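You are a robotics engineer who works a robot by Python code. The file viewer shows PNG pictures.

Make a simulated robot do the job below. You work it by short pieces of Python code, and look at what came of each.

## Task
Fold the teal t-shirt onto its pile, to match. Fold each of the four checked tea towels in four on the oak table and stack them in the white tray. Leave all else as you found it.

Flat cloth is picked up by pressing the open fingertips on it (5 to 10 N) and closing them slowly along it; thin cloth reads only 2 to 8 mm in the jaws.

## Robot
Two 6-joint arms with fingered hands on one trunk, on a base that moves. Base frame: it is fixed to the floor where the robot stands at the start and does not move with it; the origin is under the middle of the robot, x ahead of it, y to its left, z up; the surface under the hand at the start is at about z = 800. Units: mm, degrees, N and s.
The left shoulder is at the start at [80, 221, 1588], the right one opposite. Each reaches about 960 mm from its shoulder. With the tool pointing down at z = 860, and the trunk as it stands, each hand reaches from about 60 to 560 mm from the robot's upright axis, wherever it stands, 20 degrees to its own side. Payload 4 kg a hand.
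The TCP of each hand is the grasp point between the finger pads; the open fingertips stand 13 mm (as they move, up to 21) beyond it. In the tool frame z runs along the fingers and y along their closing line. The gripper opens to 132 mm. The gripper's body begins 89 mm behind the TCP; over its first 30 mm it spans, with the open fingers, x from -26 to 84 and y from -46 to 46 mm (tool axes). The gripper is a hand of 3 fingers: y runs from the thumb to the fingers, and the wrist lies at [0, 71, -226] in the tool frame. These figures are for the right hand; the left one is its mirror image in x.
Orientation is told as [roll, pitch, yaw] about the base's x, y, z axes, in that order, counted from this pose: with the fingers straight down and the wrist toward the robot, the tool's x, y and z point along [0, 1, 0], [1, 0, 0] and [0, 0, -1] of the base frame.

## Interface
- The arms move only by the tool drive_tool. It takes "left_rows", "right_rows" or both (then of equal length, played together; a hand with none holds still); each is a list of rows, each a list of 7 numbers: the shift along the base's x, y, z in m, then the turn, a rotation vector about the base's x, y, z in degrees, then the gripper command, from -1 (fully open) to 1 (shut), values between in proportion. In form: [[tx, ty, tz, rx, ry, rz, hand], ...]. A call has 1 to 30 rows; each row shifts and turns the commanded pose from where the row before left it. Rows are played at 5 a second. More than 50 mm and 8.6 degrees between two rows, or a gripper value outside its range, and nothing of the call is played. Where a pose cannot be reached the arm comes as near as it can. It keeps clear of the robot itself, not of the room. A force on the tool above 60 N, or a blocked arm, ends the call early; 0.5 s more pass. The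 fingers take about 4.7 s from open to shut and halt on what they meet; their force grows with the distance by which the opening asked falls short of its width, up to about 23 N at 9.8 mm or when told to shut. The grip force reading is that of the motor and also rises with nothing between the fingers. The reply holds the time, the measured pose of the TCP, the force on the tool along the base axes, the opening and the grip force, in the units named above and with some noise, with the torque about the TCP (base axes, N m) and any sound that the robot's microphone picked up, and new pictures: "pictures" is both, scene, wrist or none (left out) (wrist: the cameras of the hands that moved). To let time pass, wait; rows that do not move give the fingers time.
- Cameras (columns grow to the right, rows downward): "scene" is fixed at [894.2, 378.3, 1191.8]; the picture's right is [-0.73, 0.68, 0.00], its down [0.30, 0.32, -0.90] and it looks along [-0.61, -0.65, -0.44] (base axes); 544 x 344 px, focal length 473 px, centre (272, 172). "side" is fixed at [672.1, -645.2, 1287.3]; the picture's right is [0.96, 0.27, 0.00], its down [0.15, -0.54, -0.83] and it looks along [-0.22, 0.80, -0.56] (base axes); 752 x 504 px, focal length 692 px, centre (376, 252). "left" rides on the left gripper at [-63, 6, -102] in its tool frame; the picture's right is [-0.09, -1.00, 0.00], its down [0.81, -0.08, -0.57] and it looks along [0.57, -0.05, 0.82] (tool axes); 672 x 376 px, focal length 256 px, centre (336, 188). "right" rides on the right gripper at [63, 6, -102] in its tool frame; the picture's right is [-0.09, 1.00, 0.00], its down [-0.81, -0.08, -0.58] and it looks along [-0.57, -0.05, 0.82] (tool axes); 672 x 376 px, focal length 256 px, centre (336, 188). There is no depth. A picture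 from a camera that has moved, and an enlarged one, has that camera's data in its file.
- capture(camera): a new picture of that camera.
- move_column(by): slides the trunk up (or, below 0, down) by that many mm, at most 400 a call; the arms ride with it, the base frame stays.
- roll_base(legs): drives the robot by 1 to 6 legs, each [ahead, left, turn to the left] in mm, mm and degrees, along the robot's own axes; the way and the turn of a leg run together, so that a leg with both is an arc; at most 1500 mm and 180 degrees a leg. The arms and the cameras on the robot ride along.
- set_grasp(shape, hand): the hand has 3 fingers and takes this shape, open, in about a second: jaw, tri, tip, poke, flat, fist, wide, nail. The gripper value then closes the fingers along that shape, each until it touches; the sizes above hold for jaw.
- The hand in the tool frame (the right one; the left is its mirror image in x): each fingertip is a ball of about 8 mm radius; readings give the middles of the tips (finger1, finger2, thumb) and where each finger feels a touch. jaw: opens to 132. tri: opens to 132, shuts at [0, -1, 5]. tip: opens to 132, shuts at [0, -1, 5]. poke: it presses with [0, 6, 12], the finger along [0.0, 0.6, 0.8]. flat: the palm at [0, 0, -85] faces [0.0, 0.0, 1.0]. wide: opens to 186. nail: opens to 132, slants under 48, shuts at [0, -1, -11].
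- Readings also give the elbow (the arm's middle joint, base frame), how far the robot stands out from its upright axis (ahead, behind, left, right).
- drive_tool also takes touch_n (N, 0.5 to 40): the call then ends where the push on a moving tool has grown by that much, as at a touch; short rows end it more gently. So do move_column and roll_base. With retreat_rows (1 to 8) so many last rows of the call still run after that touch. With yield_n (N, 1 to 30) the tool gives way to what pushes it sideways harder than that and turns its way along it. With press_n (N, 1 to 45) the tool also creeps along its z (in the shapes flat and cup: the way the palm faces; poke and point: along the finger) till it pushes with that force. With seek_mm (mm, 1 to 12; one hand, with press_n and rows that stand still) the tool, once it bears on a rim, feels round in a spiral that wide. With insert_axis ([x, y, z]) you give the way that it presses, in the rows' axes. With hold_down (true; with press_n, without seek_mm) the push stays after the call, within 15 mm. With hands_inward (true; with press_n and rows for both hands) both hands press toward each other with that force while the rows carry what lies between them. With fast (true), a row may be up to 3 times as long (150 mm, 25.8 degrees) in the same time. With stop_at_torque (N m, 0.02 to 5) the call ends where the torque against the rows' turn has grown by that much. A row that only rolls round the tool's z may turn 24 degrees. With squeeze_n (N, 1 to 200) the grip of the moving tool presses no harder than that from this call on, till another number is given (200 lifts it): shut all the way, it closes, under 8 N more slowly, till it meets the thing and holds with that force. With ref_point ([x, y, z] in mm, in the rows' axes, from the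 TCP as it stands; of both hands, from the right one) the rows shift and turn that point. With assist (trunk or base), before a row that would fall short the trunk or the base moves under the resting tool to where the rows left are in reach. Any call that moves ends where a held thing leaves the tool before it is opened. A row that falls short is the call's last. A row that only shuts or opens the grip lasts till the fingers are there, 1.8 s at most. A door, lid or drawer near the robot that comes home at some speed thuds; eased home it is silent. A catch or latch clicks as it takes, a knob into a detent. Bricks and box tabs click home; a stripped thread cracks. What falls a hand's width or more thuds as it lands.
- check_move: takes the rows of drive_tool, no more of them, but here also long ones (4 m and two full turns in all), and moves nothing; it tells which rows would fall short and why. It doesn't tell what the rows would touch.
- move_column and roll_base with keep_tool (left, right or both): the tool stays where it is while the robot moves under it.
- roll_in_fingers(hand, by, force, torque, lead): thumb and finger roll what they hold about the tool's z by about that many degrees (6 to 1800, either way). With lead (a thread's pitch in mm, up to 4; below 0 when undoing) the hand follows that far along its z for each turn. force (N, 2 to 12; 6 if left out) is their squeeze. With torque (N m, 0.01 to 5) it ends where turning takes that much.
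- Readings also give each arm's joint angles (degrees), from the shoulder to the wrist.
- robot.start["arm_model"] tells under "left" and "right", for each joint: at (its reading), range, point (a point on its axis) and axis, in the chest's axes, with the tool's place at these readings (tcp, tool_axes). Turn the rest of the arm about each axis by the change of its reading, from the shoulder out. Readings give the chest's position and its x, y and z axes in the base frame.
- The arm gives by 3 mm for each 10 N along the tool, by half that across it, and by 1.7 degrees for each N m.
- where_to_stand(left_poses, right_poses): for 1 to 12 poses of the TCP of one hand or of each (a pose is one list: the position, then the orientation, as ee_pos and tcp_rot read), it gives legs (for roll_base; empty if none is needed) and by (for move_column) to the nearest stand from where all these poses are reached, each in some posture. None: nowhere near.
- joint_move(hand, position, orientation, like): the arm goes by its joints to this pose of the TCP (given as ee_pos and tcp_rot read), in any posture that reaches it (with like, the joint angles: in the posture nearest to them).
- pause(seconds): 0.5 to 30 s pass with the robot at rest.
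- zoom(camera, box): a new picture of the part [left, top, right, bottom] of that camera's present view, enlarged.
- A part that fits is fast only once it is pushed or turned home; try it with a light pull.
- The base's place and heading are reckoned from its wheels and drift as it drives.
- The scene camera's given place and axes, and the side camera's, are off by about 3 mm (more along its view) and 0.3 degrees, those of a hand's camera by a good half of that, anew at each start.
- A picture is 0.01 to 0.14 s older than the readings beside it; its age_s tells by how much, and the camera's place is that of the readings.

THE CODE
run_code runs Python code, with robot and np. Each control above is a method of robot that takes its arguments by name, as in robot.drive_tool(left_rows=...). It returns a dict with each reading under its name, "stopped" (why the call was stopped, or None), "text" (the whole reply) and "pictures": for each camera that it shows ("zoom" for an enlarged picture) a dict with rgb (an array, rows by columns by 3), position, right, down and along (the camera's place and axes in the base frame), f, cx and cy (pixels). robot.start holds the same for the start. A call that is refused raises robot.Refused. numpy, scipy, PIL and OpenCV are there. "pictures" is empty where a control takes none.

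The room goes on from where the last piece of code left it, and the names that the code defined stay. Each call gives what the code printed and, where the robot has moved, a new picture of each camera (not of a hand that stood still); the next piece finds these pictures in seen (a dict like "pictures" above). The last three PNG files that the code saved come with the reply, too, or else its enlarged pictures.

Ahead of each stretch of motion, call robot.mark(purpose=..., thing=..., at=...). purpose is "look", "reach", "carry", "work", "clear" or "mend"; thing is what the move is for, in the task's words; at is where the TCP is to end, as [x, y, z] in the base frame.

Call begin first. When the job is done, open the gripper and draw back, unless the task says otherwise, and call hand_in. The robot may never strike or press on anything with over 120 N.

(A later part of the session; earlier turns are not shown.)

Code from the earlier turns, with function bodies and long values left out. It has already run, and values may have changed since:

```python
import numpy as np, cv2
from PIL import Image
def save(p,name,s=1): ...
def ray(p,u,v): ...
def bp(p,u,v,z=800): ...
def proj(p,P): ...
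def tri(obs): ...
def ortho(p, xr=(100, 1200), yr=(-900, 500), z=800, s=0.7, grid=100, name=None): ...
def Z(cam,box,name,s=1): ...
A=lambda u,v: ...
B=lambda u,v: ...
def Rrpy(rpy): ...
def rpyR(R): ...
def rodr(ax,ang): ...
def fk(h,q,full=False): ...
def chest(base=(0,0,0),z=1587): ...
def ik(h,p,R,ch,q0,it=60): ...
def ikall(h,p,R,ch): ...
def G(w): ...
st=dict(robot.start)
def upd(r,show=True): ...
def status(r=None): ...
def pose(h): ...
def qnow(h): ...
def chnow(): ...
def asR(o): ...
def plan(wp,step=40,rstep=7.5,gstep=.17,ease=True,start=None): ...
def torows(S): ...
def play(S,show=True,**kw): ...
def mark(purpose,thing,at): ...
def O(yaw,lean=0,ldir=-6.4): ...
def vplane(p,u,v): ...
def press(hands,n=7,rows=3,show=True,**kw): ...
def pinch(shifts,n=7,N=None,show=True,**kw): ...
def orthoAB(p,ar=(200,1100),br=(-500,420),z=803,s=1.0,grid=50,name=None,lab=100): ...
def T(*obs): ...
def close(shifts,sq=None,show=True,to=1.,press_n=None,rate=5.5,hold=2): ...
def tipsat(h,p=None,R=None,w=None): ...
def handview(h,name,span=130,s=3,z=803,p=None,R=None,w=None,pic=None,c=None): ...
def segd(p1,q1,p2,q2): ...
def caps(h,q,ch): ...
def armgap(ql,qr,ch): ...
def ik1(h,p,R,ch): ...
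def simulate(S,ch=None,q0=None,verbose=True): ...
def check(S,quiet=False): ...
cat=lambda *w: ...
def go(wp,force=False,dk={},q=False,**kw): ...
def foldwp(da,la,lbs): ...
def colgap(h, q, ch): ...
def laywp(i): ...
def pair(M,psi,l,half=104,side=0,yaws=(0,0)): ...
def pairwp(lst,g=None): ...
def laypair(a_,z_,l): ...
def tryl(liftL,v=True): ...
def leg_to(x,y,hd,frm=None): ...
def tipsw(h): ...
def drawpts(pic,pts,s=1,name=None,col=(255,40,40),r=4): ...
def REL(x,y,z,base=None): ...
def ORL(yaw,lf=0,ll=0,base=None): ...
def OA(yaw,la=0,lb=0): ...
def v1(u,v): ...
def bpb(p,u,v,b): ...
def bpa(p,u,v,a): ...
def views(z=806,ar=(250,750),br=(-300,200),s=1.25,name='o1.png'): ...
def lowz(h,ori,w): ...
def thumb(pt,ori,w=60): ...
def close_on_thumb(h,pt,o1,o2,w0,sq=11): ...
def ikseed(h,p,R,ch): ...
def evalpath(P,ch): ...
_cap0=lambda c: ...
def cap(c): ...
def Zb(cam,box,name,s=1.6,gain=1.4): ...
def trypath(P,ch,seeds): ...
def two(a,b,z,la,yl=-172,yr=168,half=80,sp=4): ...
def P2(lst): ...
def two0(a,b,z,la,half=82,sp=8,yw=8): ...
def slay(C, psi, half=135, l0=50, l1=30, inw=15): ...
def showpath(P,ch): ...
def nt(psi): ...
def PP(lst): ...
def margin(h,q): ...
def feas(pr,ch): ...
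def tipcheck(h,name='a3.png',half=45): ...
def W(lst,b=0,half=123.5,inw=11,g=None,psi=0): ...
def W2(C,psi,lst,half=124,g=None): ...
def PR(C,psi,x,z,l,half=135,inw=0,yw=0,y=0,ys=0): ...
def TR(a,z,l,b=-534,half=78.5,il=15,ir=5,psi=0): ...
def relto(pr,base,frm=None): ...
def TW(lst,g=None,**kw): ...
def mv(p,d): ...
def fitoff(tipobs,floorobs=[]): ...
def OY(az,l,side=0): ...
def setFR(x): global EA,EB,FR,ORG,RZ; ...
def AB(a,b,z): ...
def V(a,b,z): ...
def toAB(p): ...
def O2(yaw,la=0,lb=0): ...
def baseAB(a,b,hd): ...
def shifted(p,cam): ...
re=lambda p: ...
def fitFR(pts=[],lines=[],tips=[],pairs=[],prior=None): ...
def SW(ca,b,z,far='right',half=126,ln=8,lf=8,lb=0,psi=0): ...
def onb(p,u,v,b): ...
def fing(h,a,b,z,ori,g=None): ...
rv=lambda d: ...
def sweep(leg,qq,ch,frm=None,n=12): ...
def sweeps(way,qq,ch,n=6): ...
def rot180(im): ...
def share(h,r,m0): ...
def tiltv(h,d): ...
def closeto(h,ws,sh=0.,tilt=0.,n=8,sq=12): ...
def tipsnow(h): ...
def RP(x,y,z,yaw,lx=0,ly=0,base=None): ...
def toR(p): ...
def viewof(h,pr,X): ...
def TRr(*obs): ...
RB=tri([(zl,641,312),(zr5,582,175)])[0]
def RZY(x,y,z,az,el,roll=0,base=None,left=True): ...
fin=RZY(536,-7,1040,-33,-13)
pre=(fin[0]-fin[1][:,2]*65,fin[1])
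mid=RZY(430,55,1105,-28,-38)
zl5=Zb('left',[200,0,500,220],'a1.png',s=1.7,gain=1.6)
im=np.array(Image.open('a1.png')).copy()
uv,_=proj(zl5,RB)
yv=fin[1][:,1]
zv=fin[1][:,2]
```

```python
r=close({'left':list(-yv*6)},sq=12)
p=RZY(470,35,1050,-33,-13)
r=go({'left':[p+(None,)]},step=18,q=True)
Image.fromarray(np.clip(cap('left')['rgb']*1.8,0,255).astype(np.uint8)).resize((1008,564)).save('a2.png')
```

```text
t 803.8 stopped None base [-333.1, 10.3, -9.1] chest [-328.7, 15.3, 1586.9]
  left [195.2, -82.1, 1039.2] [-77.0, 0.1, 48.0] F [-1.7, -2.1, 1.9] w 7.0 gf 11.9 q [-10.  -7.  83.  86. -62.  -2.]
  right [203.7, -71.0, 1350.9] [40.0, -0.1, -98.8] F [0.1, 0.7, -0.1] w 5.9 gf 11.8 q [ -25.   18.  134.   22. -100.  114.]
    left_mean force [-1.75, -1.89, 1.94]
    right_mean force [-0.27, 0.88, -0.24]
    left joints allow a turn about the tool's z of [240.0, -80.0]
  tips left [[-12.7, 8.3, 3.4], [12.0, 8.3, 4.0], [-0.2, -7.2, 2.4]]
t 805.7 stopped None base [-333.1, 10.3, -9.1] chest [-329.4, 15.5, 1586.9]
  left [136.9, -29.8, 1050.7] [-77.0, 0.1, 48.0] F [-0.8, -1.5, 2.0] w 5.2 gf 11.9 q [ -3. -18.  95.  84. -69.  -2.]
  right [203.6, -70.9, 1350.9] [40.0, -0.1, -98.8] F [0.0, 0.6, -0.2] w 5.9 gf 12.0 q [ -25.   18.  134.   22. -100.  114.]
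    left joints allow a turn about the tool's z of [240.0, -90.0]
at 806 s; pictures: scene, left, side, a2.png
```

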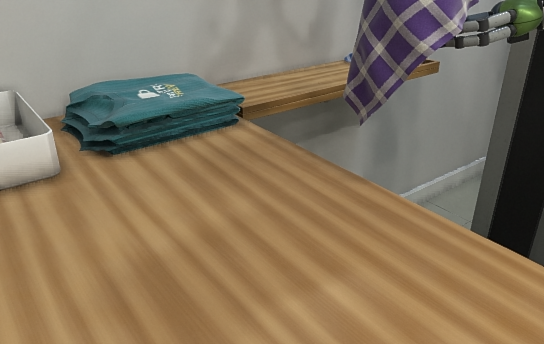

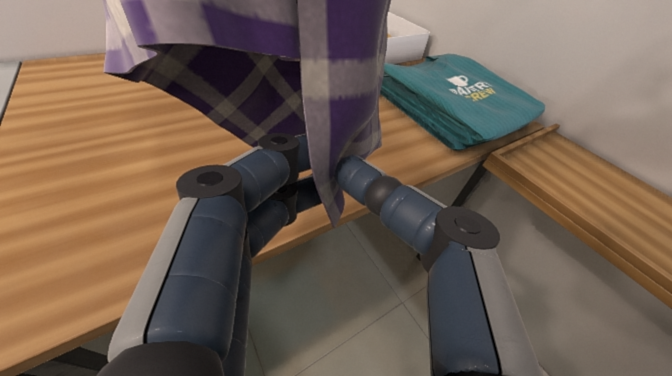

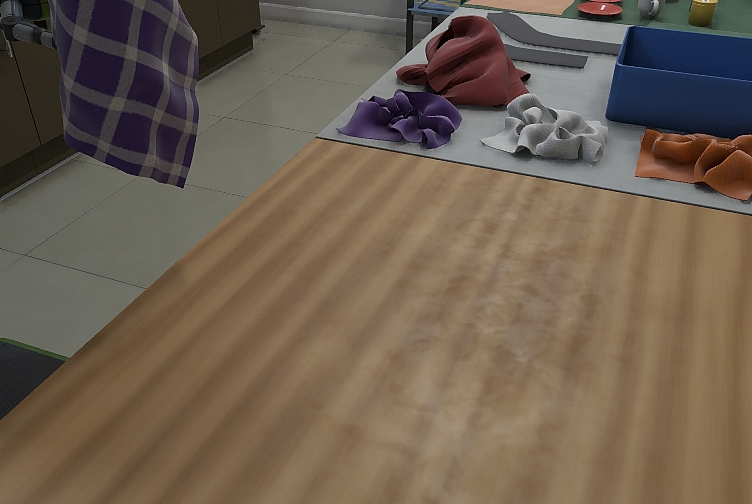

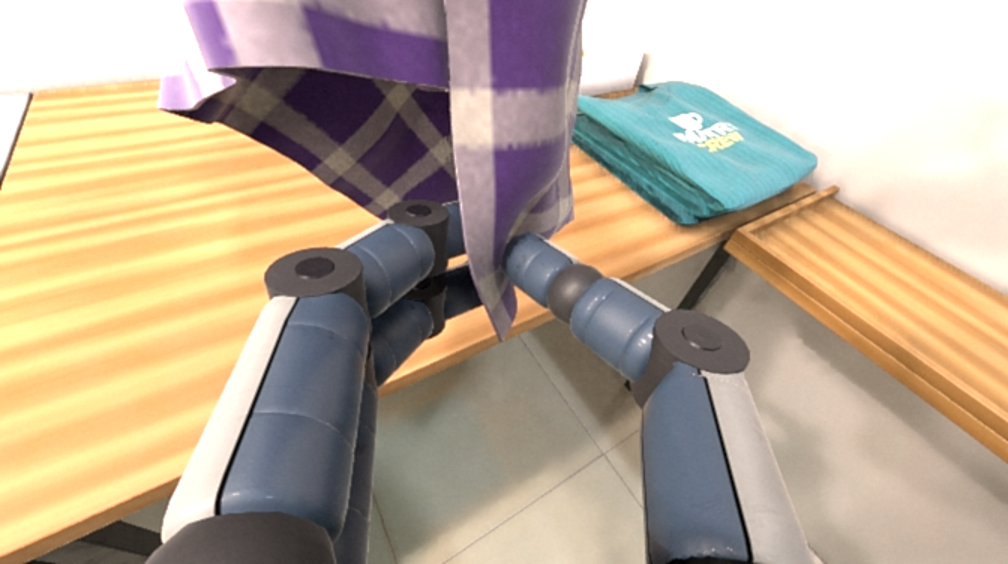

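```python
wp={'left':[RP(445,105,1080,45,48,-35)+(None,),RP(450,130,1130,25,48,-15)+(None,)],'right':[RP(580,-70,1288,-120,36,4)+(None,),RP(598,-138,1160,-150,30,6)+(None,)]}
S=plan(wp,step=25); simulate(S); check(S); print([round(np.linalg.norm(a[0]-b[0])) for a,b in zip(S['left'],S['right'])])
```

```text
left n 12 maxerr 0.0@2 qmin [  -3.  -20.   94.   30. -100.   -2.] qmax [ 10. -18. 130.  84. -69.  24.] dq 6 elbow z 1218
right n 12 maxerr 0.0@0 qmin [ -25.   -2.  116.   23. -100.  114.] qmax [ -3.  18. 133.  28. -49. 145.] dq 5 elbow z 1212
  arm gap 216@12
every row is in reach
[310, 307, 303, 303, 304, 304, 302, 301, 301, 302, 304, 306, 308]
at 810 s; pictures: scene, side
```

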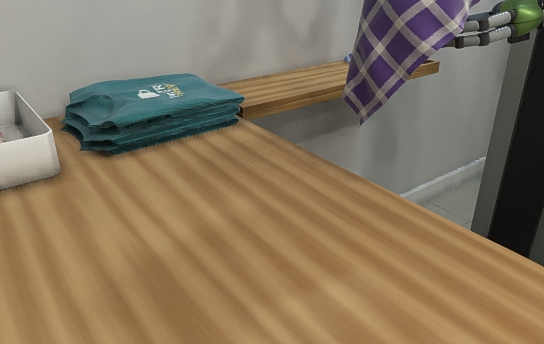

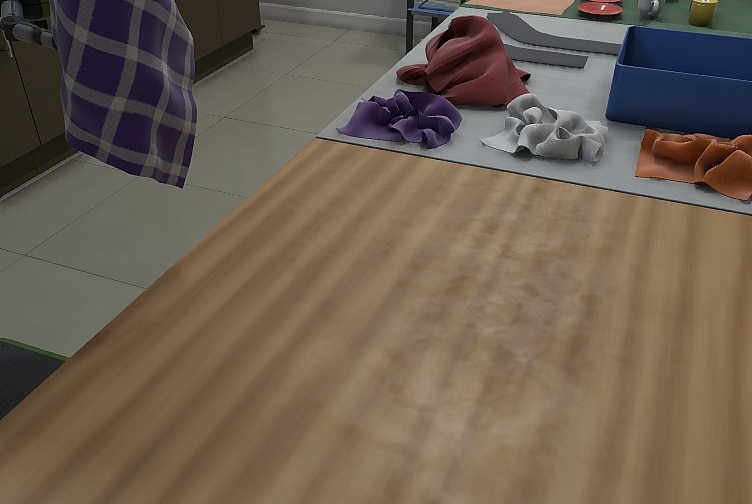

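```python
wp['right']=[RP(580,-70,1288,-130,36,4)+(None,),RP(598,-138,1160,-168,28,6)+(None,)]
r=go(wp,step=25)
upd(robot.pause(seconds=.8),False)
zs=Zb('side',[0,0,330,260],'a1.png',s=1.2,gain=1.8); zc=Zb('scene',[260,0,544,200],'a2.png',s=1.6,gain=1.3)
```

```text
left n 13 maxerr 0.0@0 qmin [  -3.  -20.   94.   30. -100.   -2.] qmax [ 10. -18. 130.  84. -69.  24.] dq 5 elbow z 1218
right n 13 maxerr 2.6@13 qmin [ -25.   -1.  117.    8. -100.  114.] qmax [ -6.  18. 133.  23. -47. 172.] dq 6 elbow z 1212
  arm gap 197@13
t 815.5 stopped None base [-333.1, 10.3, -9.1] chest [-329.6, 15.1, 1586.9]
  left [132.1, 67.0, 1129.7] [-38.7, -34.5, 28.2] F [0.0, -1.7, 1.2] w 5.2 gf 11.6 q [  -2.  -18.  131.   30. -101.   24.]
  right [235.2, -222.2, 1159.6] [0.0, 28.8, -176.6] F [-1.0, 2.2, 0.4] w 4.1 gf 11.8 q [ -6.  -2. 117.   8. -47. 172.]
    left joints allow a turn about the tool's z of [360.0, -290.0]
    right joints allow a turn about the tool's z of [0.0, -110.0]
at 817 s; pictures: scene, right, left, side, a1.png, a2.png
```

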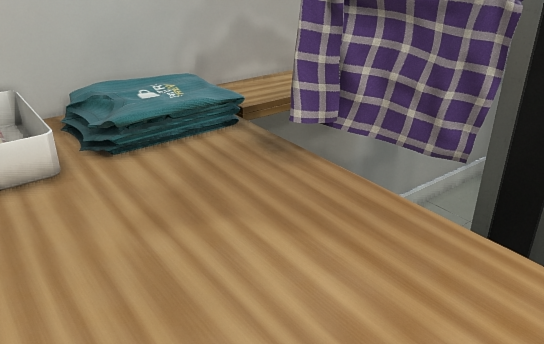

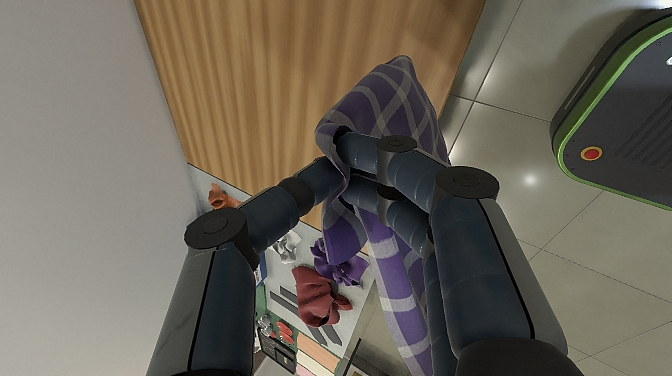

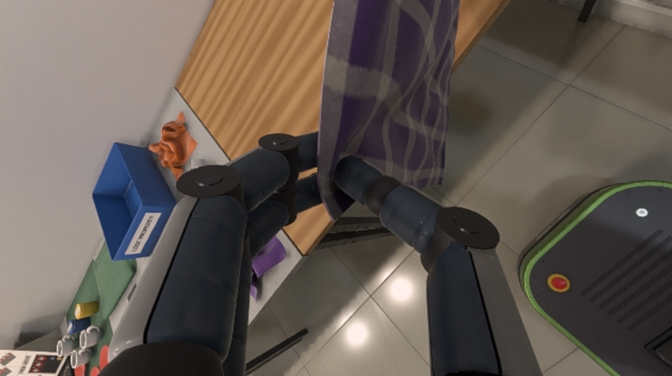

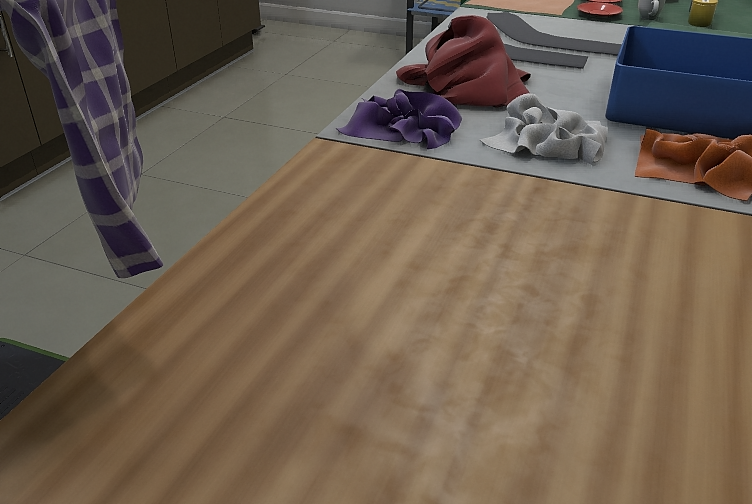

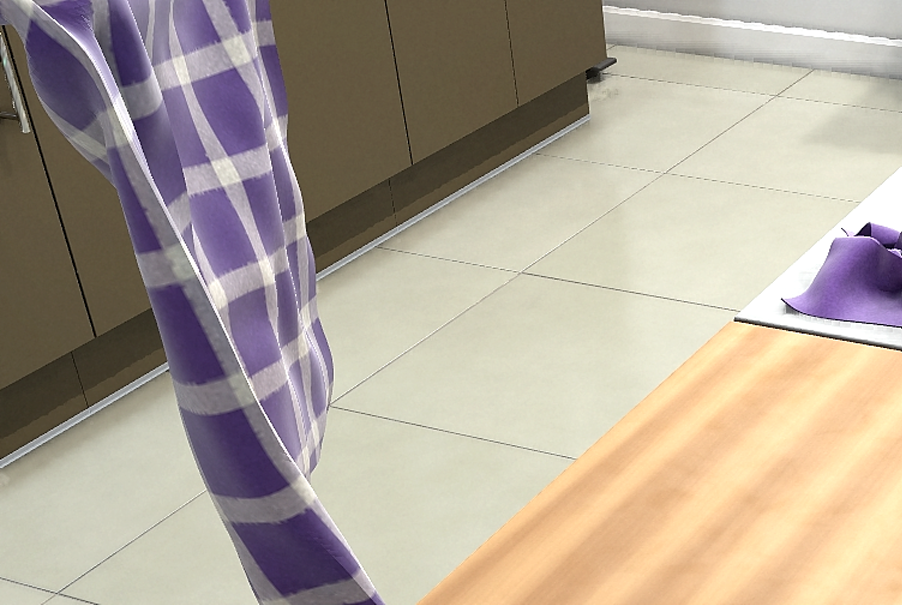

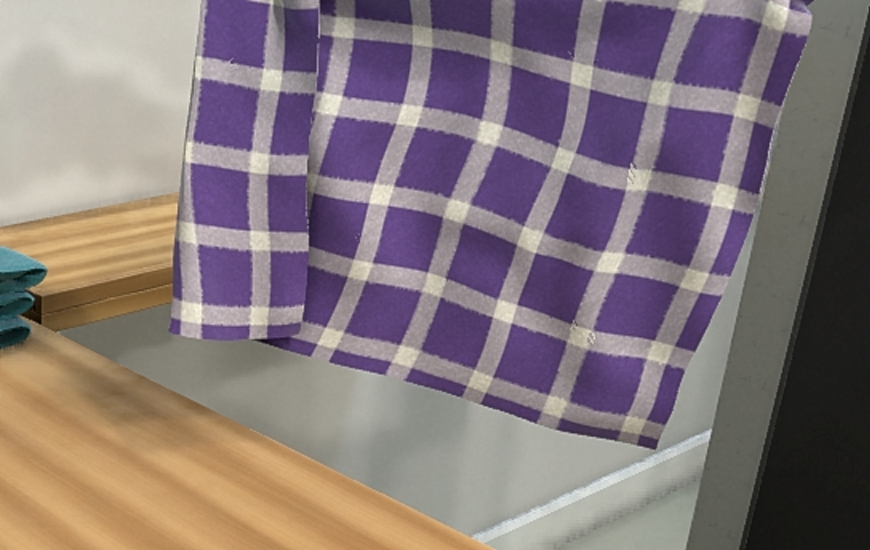

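```python
wp={'left':[RP(490,90,1240,-10,55,-8)+(None,),RP(520,25,1340,-55,48,0)+(None,)],'right':[RP(555,-150,1085,-140,30,14)+(None,),RP(515,-75,1052,-110,34,24)+(None,)]}
S=plan(wp,step=28); simulate(S); check(S); print([round(np.linalg.norm(a[0]-b[0])) for a,b in zip(S['left'],S['right'])])
```

```text
left n 13 maxerr 63.0@12 qmin [ -41.  -18.  130.  -54. -115.  -40.] qmax [  -2.   10.  138.   30. -101.   24.] dq 9 elbow z 1210
right n 13 maxerr 0.3@0 qmin [ -6. -12. 103.   8. -59.  76.] qmax [  7.  -1. 117.  74. -42. 172.] dq 12 elbow z 1210
  arm gap 154@13
left hand would fall short: row 5, 6, 7, 8, 9, 10, 11, 12, 13 (row 5: joint 5 at its end (1 is at the shoulder); short by 12.0 mm and 4.0 degrees; no clear posture reaches the last pose from here; it does with the base -300.0 mm ahead and 0.0 to the left; it does with the tool turned by [-8.0, -29.0, -4.0] degrees about the base axes; with assist the robot looks for a place from which the rows are in reach)
[309, 302, 292, 287, 287, 289, 294, 297, 299, 300, 301, 303, 304, 305]
at 817 s; pictures: scene, side
```

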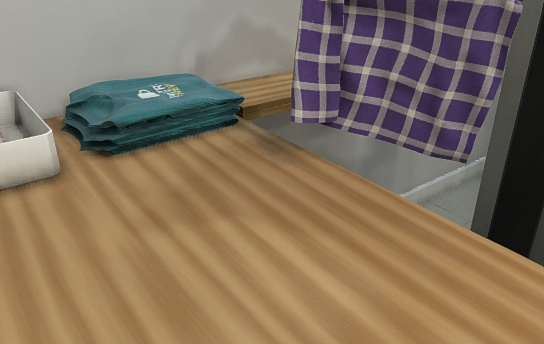

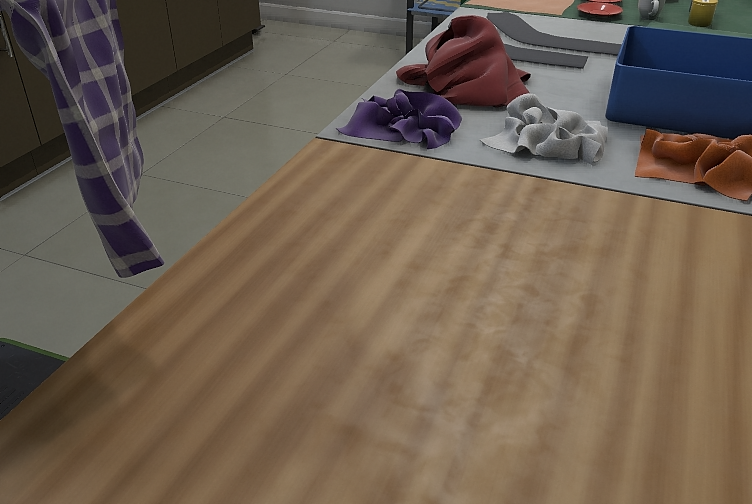

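```python
for l1,yw,l2,z in ((72,-85,62,1335),(76,-85,66,1335),(72,-70,70,1335)):
    wp={'left':[RP(495,90,1225,-10,l1,-6)+(None,),RP(525,20,z,yw,l2,0)+(None,)],'right':[RP(555,-155,1075,-140,30,14)+(None,),RP(510,-85,1052,-110,34,24)+(None,)]}
    S=plan(wp,step=28); simulate(S); check(S); print([round(np.linalg.norm(a[0]-b[0])) for a,b in zip(S['left'],S['right'])])
```

```text
left n 18 maxerr 0.0@0 qmin [ -48.  -18.  125.  -74. -114.  -58.] qmax [ -2.  11. 136.  30. -93.  24.] dq 8 elbow z 1210
right n 18 maxerr 0.3@0 qmin [ -6. -13. 104.   8. -61.  76.] qmax [  8.  -1. 117.  75. -42. 172.] dq 11 elbow z 1210
  arm gap 163@18
every row is in reach
[309, 303, 295, 290, 288, 289, 291, 294, 295, 296, 297, 298, 299, 299, 300, 300, 301, 302, 302]
left n 19 maxerr 0.0@0 qmin [ -49.  -18.  125.  -76. -110.  -54.] qmax [ -2.   9. 136.  30. -88.  24.] dq 7 elbow z 1210
right n 19 maxerr 0.3@0 qmin [ -6. -13. 104.   8. -61.  76.] qmax [  8.  -1. 117.  75. -42. 172.] dq 10 elbow z 1210
  arm gap 157@19
every row is in reach
[309, 304, 296, 291, 289, 289, 290, 292, 294, 296, 296, 297, 298, 298, 299, 299, 300, 301, 302, 302]
left n 16 maxerr 0.0@0 qmin [ -48.  -18.  126.  -70. -112.  -39.] qmax [ -2.   9. 136.  30. -93.  24.] dq 7 elbow z 1210
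right n 16 maxerr 0.3@0 qmin [ -6. -13. 104.   8. -61.  76.] qmax [  8.  -1. 117.  75. -42. 172.] dq 10 elbow z 1210
  arm gap 143@16
every row is in reach
[309, 303, 295, 291, 289, 289, 291, 294, 295, 296, 296, 296, 296, 297, 299, 301, 302]
at 817 s; pictures: scene, side
```

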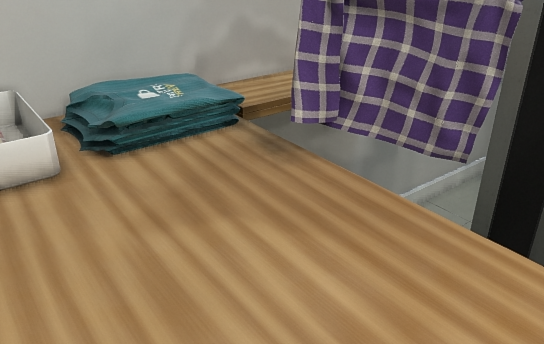

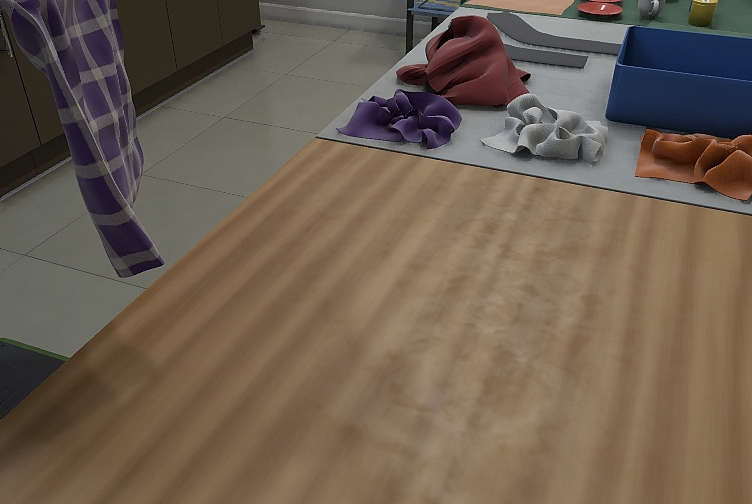

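```python
mark('carry','purple tea towel',RP(525,20,1335,0)[0])
wp={'left':[RP(495,90,1225,-10,76,-6)+(None,),RP(525,20,1335,-85,66,0)+(None,)],'right':[RP(555,-155,1075,-155,30,10)+(None,),RP(515,-85,1052,-140,30,20)+(None,)]}
r=go(wp,step=28,q=True)
if r and not r['stopped']:
    mark('clear','purple tea towel',RP(470,-190,1000,0)[0])
    r=go({'right':[(None,None,G(40)),RP(500,-135,1062,-120,30,32)+(G(44),),RP(470,-185,1000,-45,34,46)+(G(44),)]},step=28,q=True)
    upd(robot.pause(seconds=1.5),False)
zs=Zb('side',[0,0,420,330],'a1.png',s=1.2,gain=1.8); zc=Zb('scene',[240,0,544,220],'a2.png',s=1.6,gain=1.3)
```

```text
t 821.5 stopped None base [-333.1, 10.3, -9.1] chest [-329.6, 14.1, 1586.9]
  left [188.3, -53.5, 1334.0] [65.7, -4.1, -97.0] F [-1.9, -2.9, -5.3] w 3.8 gf 12.2 q [ -49.    9.  125.  -76. -106.  -54.]
  right [162.6, -154.6, 1054.7] [3.9, 35.9, -148.9] F [0.6, 2.7, 7.7] w 4.1 gf 11.9 q [ -4. -16. 109.  61. -37. 112.]
    left joints allow a turn about the tool's z of [120.0, -20.0]
    right joints allow a turn about the tool's z of [20.0, -310.0]
NOT PLAYED
right n 18 maxerr 4.3@18 qmin [  -4.  -15.   80.   62. -115.    5.] qmax [ 27.  -0. 108.  84. -37. 112.] dq 13 elbow z 1210
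  arm gap 129@0
right hand would fall short: row 18 (row 18: joint 5 at its end (1 is at the shoulder); short by 5.0 mm and 4.0 degrees; the last pose is in reach with the trunk moved by -550.0 mm; with assist the robot looks for a place from which the rows are in reach)
at 824 s; pictures: scene, right, left, side, a1.png, a2.png
```

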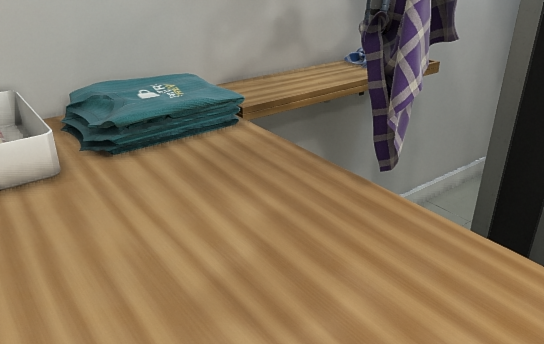

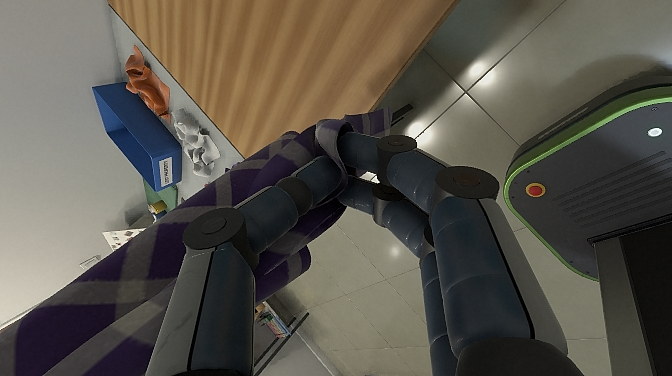

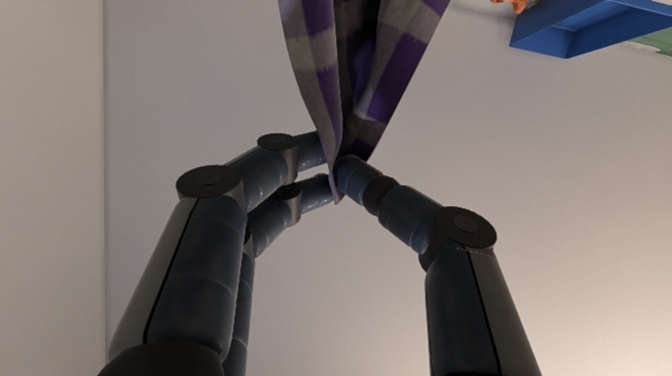

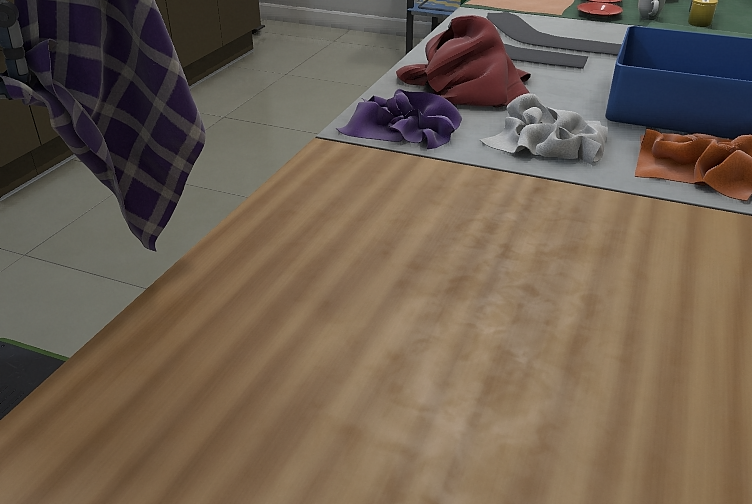

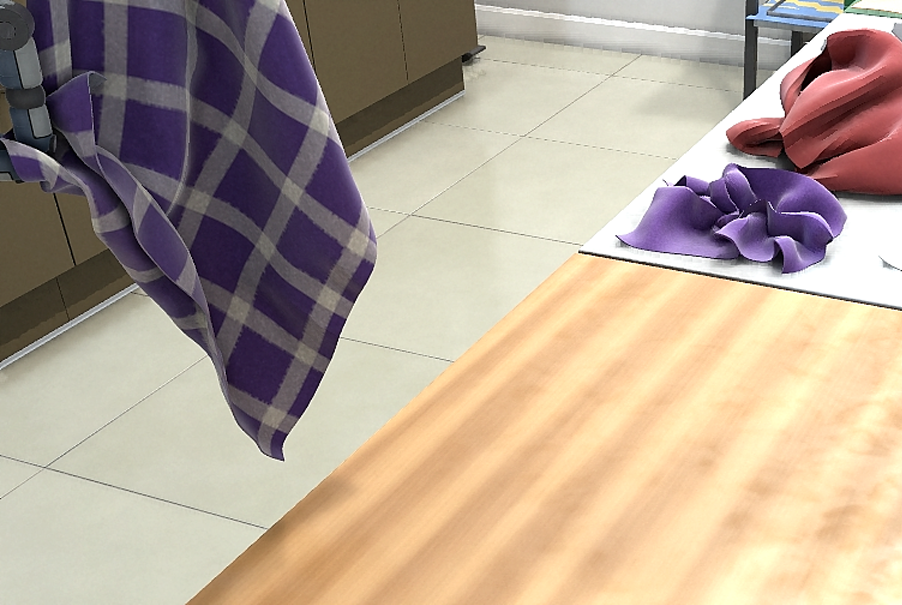

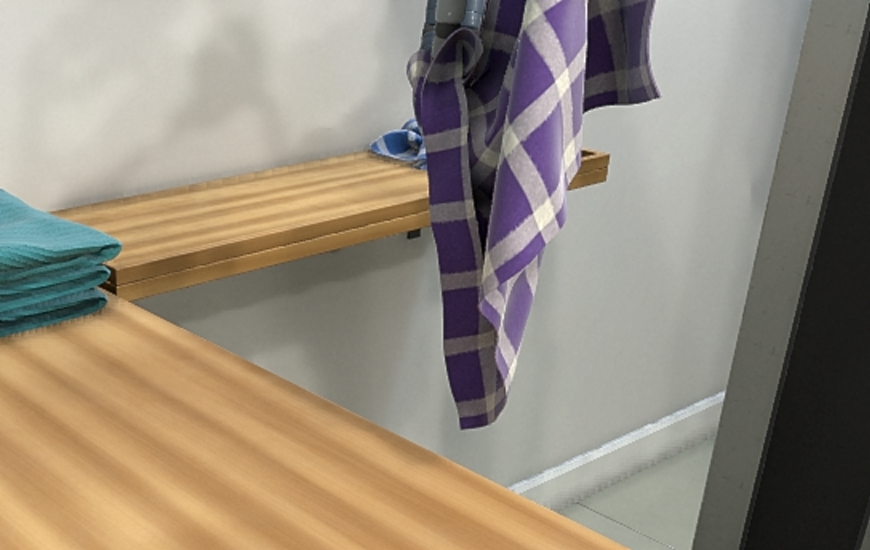

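```python
r=go({'right':[(None,None,G(40)),RP(500,-135,1062,-120,30,32)+(G(44),),RP(480,-165,1000,-65,38,42)+(G(44),)]},step=28,q=True)
upd(robot.pause(seconds=1.5),False)
zs=Zb('side',[0,0,420,330],'a1.png',s=1.2,gain=1.8); zc=Zb('scene',[240,0,544,220],'a2.png',s=1.6,gain=1.3)
```

```text
t 830.6 stopped None base [-333.1, 10.3, -9.1] chest [-329.5, 13.8, 1586.9]
  left [188.0, -53.4, 1335.6] [65.8, -4.1, -97.0] F [-0.7, -0.8, 2.1] w 3.8 gf 12.1 q [ -49.    9.  126.  -76. -106.  -54.]
  right [113.8, -228.9, 997.2] [54.8, 18.5, -64.3] F [0.5, 1.8, 1.9] w 43.4 gf 0.1 q [  25.   -4.   81.   73. -106.   20.]
    right joints allow a turn about the tool's z of [140.0, -190.0]
at 833 s; pictures: scene, right, side, a1.png, a2.png
```

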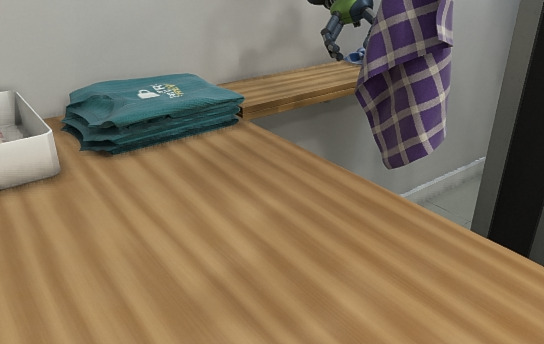

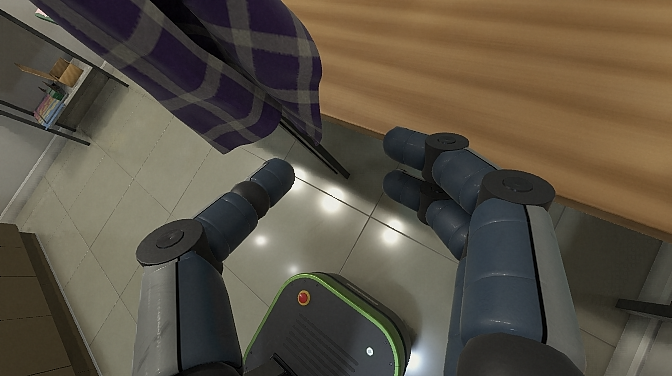

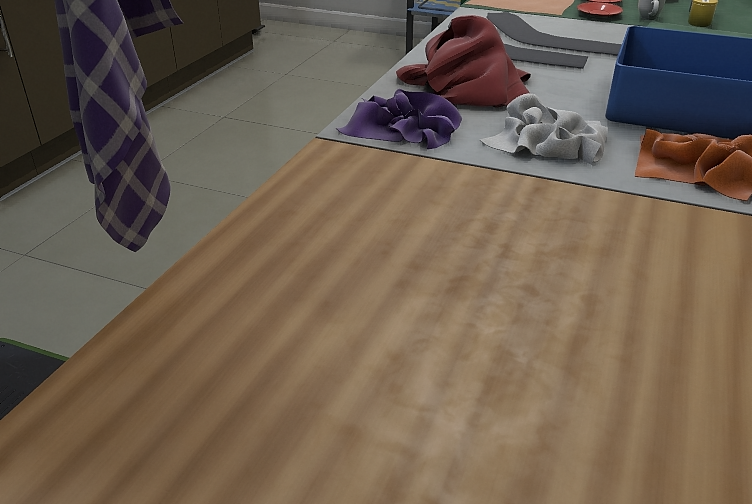

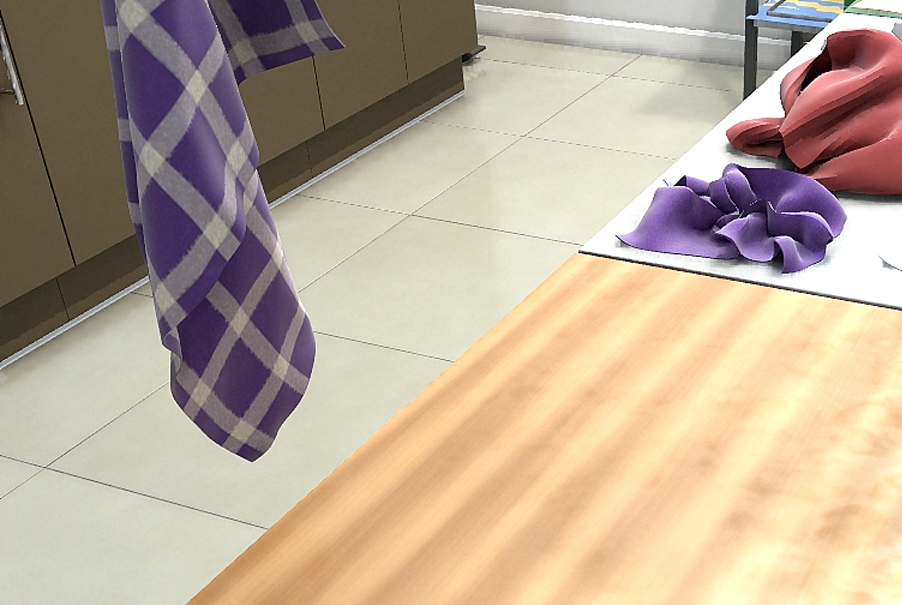

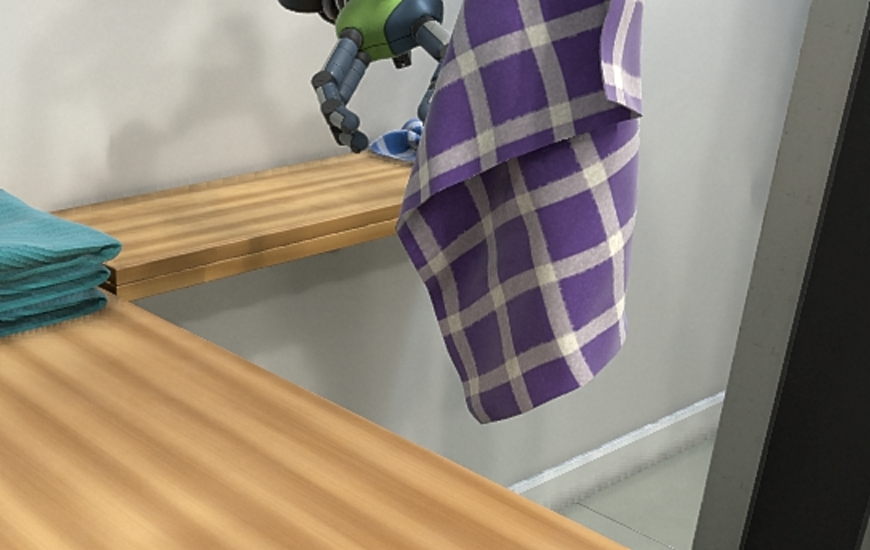

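```python
print('LB',TRr((zs,345,47),(zc,640,117)))
print('LC',TRr((zs,252,461),(zc,482,424)))
zr=Zb('right',[60,0,360,180],'a1.png',s=1.8,gain=2.0)
zs2=Zb('side',[50,130,200,260],'a2.png',s=1.2,gain=2.2); zc2=Zb('scene',[370,90,470,180],'a3.png',s=1.6,gain=1.4)
```

```text
LB (array([ 570.7,  111.8, 1056.9]), [(0.4, 1.2), (0.6, -1.3)])
LC (array([529.5,  -1.8, 809.5]), [(-0.1, -0.0), (0.0, 0.0)])
at 837 s; pictures: a1.png, a2.png, a3.png
```

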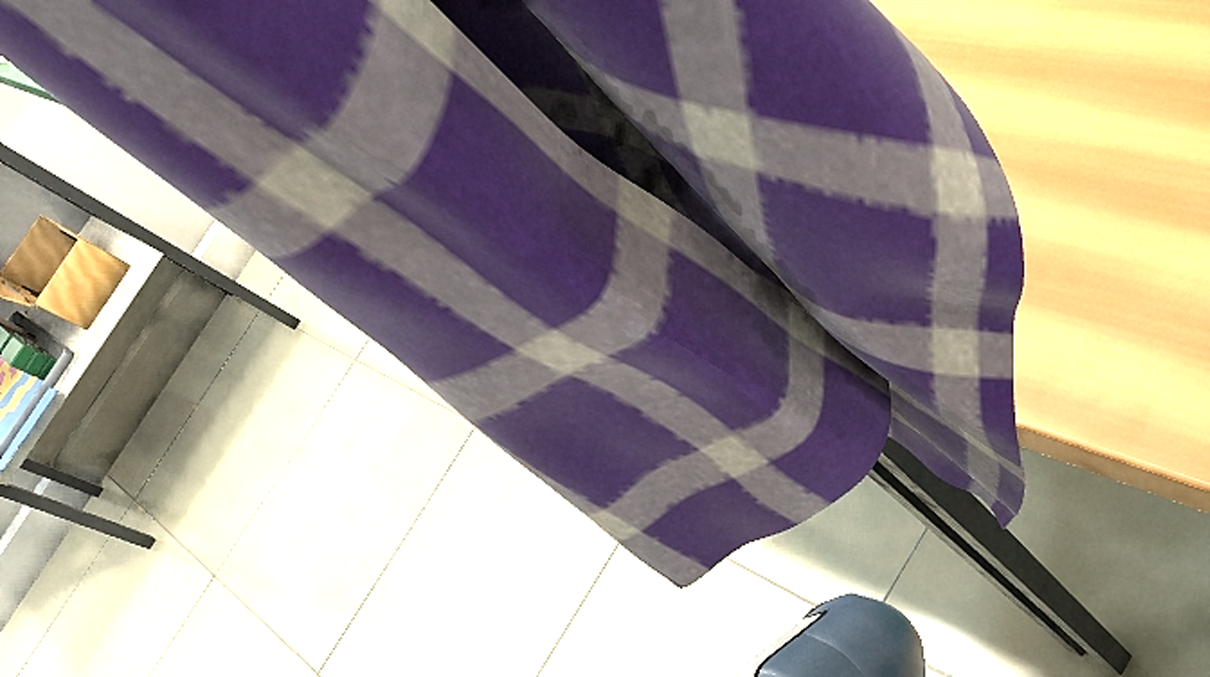

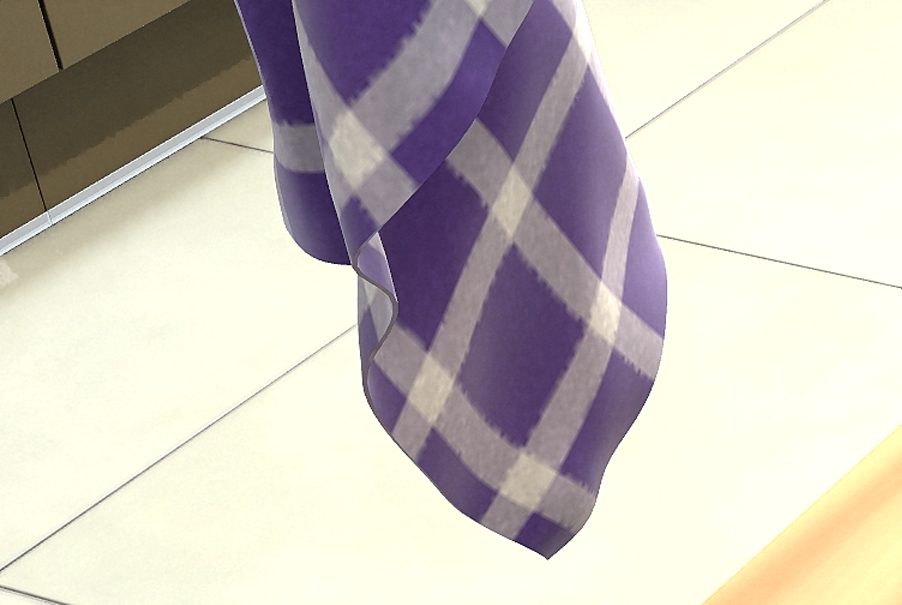

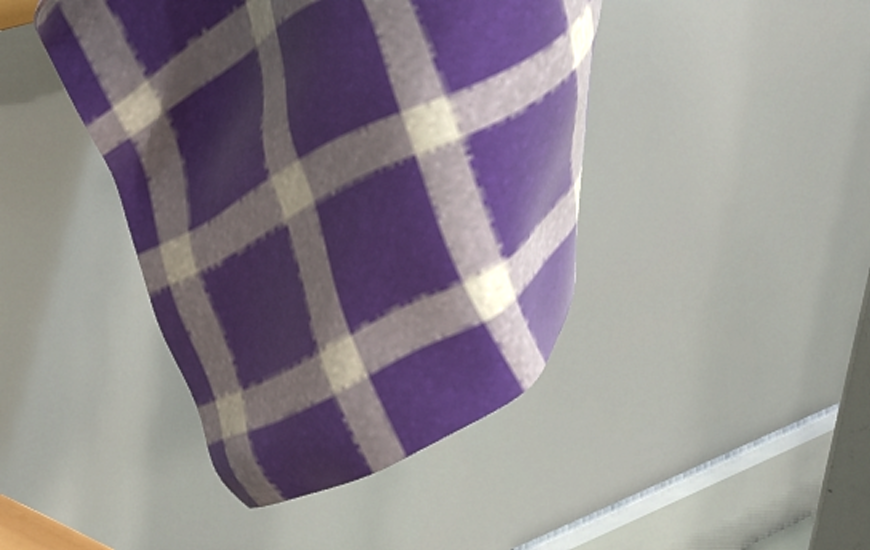

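```python
print('S1 lobe',TRr((zs2,300,146),(zr,800,415)),TRr((zs2,300,146),(zr,812,385)))
print('hem',TRr((zs2,320,262),(zr,872,465)),TRr((zs2,345,264),(zr,888,425)))
print('other lobe S4xborder',TRr((zs2,350,145),(zr,955,355)))
L0=pose('left')[0]
def atdist(p,uv,P0,D):
    o,d=ray(p,*uv); d=d/np.linalg.norm(d); b=d@(o-P0); c=(o-P0)@(o-P0)-D*D; t=-b+np.sqrt(b*b-c); return toR(o+t*d).round()
for D in (425,435,445): print(D,'RC',atdist(zr,(888,380),L0,D),'S1 edge',atdist(zr,(808,318),L0,D-30),'S2 edge',atdist(zr,(645,195),L0,D-80),'S1 x 2nd',atdist(zr,(740,455),L0,D-27),'hem 2nd',atdist(zr,(815,512),L0,D+3))
print(toR(zr['position']))
```

```text
S1 lobe (array([512.7, -21.4, 935.7]), [(-3.5, 10.6), (-8.7, -6.7)]) (array([519.2, -27. , 940.5]), [(-2.2, 6.9), (-5.7, -4.4)])
hem (array([514.5, -25.3, 908.1]), [(-2.2, 5.2), (-3.8, -3.1)]) (array([525.4, -27.8, 911.8]), [(-1.0, 2.4), (-1.7, -1.3)])
other lobe S4xborder (array([543.6, -46.8, 941.7]), [(-26.3, 58.2), (-46.1, -44.7)])
425 RC [537. -21. 913.] S1 edge [534. -18. 942.] S2 edge [526. -22. 993.] S1 x 2nd [495. -20. 941.] hem 2nd [495. -20. 910.]
435 RC [541.  -9. 902.] S1 edge [539.  -3. 931.] S2 edge [533.   0. 981.] S1 x 2nd [498.  -5. 929.] hem 2nd [497.  -8. 899.]
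445 RC [546.   3. 891.] S1 edge [544.  10. 921.] S2 edge [539.  20. 971.] S1 x 2nd [500.   9. 918.] hem 2nd [499.   4. 889.]
[ 462.6 -226.4 1100. ]
at 837 s; pictures: none, as the robot has not moved
```

```python
for rr in [(500,-175,1080,-35,42,46),(510,-170,1080,-25,45,45),(500,-170,1075,-45,45,42)]:
    wp={'left':[RP(515,25,1330,-125,48,0)+(None,),RP(505,30,1322,-165,28,-4)+(None,)],'right':[RP(490,-175,1040,-55,42,44)+(None,),RP(*rr)+(None,)]}
    S=plan(wp,step=28,rstep=6); simulate(S); check(S)
```

```text
left n 16 maxerr 0.2@1 qmin [ -49.    8.  125.  -76. -106. -145.] qmax [-38.  11. 136. -41. -87. -54.] dq 6 elbow z 1222
right n 16 maxerr 0.5@16 qmin [  24.   -3.   81.   63. -115.    5.] qmax [  26.   -2.   95.   73. -106.   20.] dq 1 elbow z 1211
  arm gap 175@0
every row is in reach
left n 16 maxerr 0.2@1 qmin [ -49.    8.  125.  -76. -106. -145.] qmax [-38.  11. 136. -41. -87. -54.] dq 6 elbow z 1222
right n 16 maxerr 0.2@11 qmin [  22.   -3.   81.   57. -112.   -5.] qmax [  26.   -2.   97.   73. -106.   20.] dq 3 elbow z 1211
  arm gap 175@0
every row is in reach
left n 16 maxerr 0.2@1 qmin [ -49.    8.  125.  -76. -106. -145.] qmax [-38.  11. 136. -41. -87. -54.] dq 6 elbow z 1222
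right n 16 maxerr 0.1@2 qmin [  23.   -4.   81.   67. -110.   12.] qmax [  26.   -3.   96.   73. -106.   20.] dq 1 elbow z 1210
  arm gap 175@0
every row is in reach
at 837 s; pictures: scene, side
```

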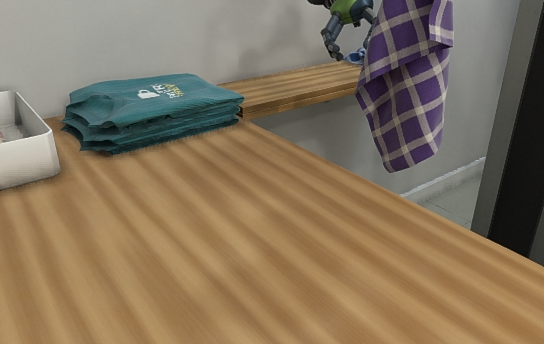

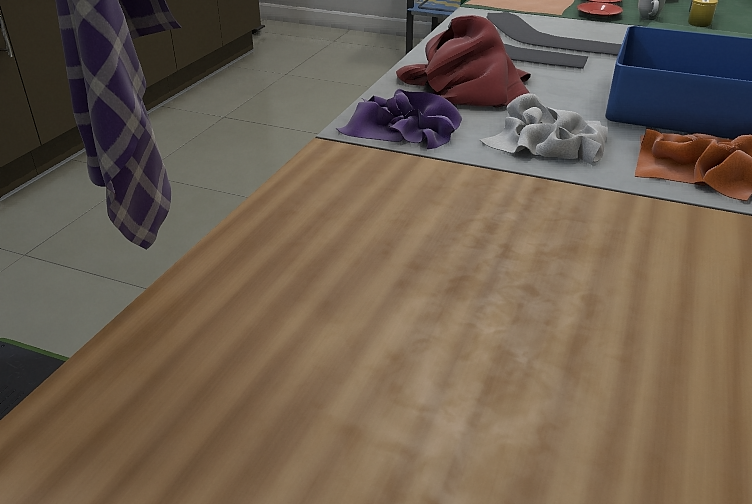

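```python
mark('carry','purple tea towel',RP(505,30,1322,0)[0])
r=go({'left':wp['left']},step=28,rstep=5.5,q=True)
upd(robot.pause(seconds=2),False)
zs=Zb('side',[0,0,420,330],'a1.png',s=1.2,gain=1.8); zc=Zb('scene',[240,0,544,220],'a2.png',s=1.6,gain=1.3)
zr=Zb('right',[0,0,400,225],'a3.png',s=1.5,gain=2.0)
```

```text
t 841.5 stopped None base [-333.1, 10.3, -9.1] chest [-329.3, 13.9, 1586.9]
  left [170.5, -39.4, 1321.2] [12.0, 25.6, -171.5] F [-0.3, -0.5, 0.6] w 3.8 gf 12.0 q [ -38.   10.  136.  -41.  -89. -145.]
  right [114.0, -228.9, 997.4] [54.7, 18.5, -64.2] F [0.1, 1.4, 1.7] w 43.4 gf 0.0 q [  25.   -4.   81.   73. -106.   20.]
    left joints allow a turn about the tool's z of [30.0, -50.0]
at 844 s; pictures: scene, left, side, a1.png, a2.png, a3.png
```

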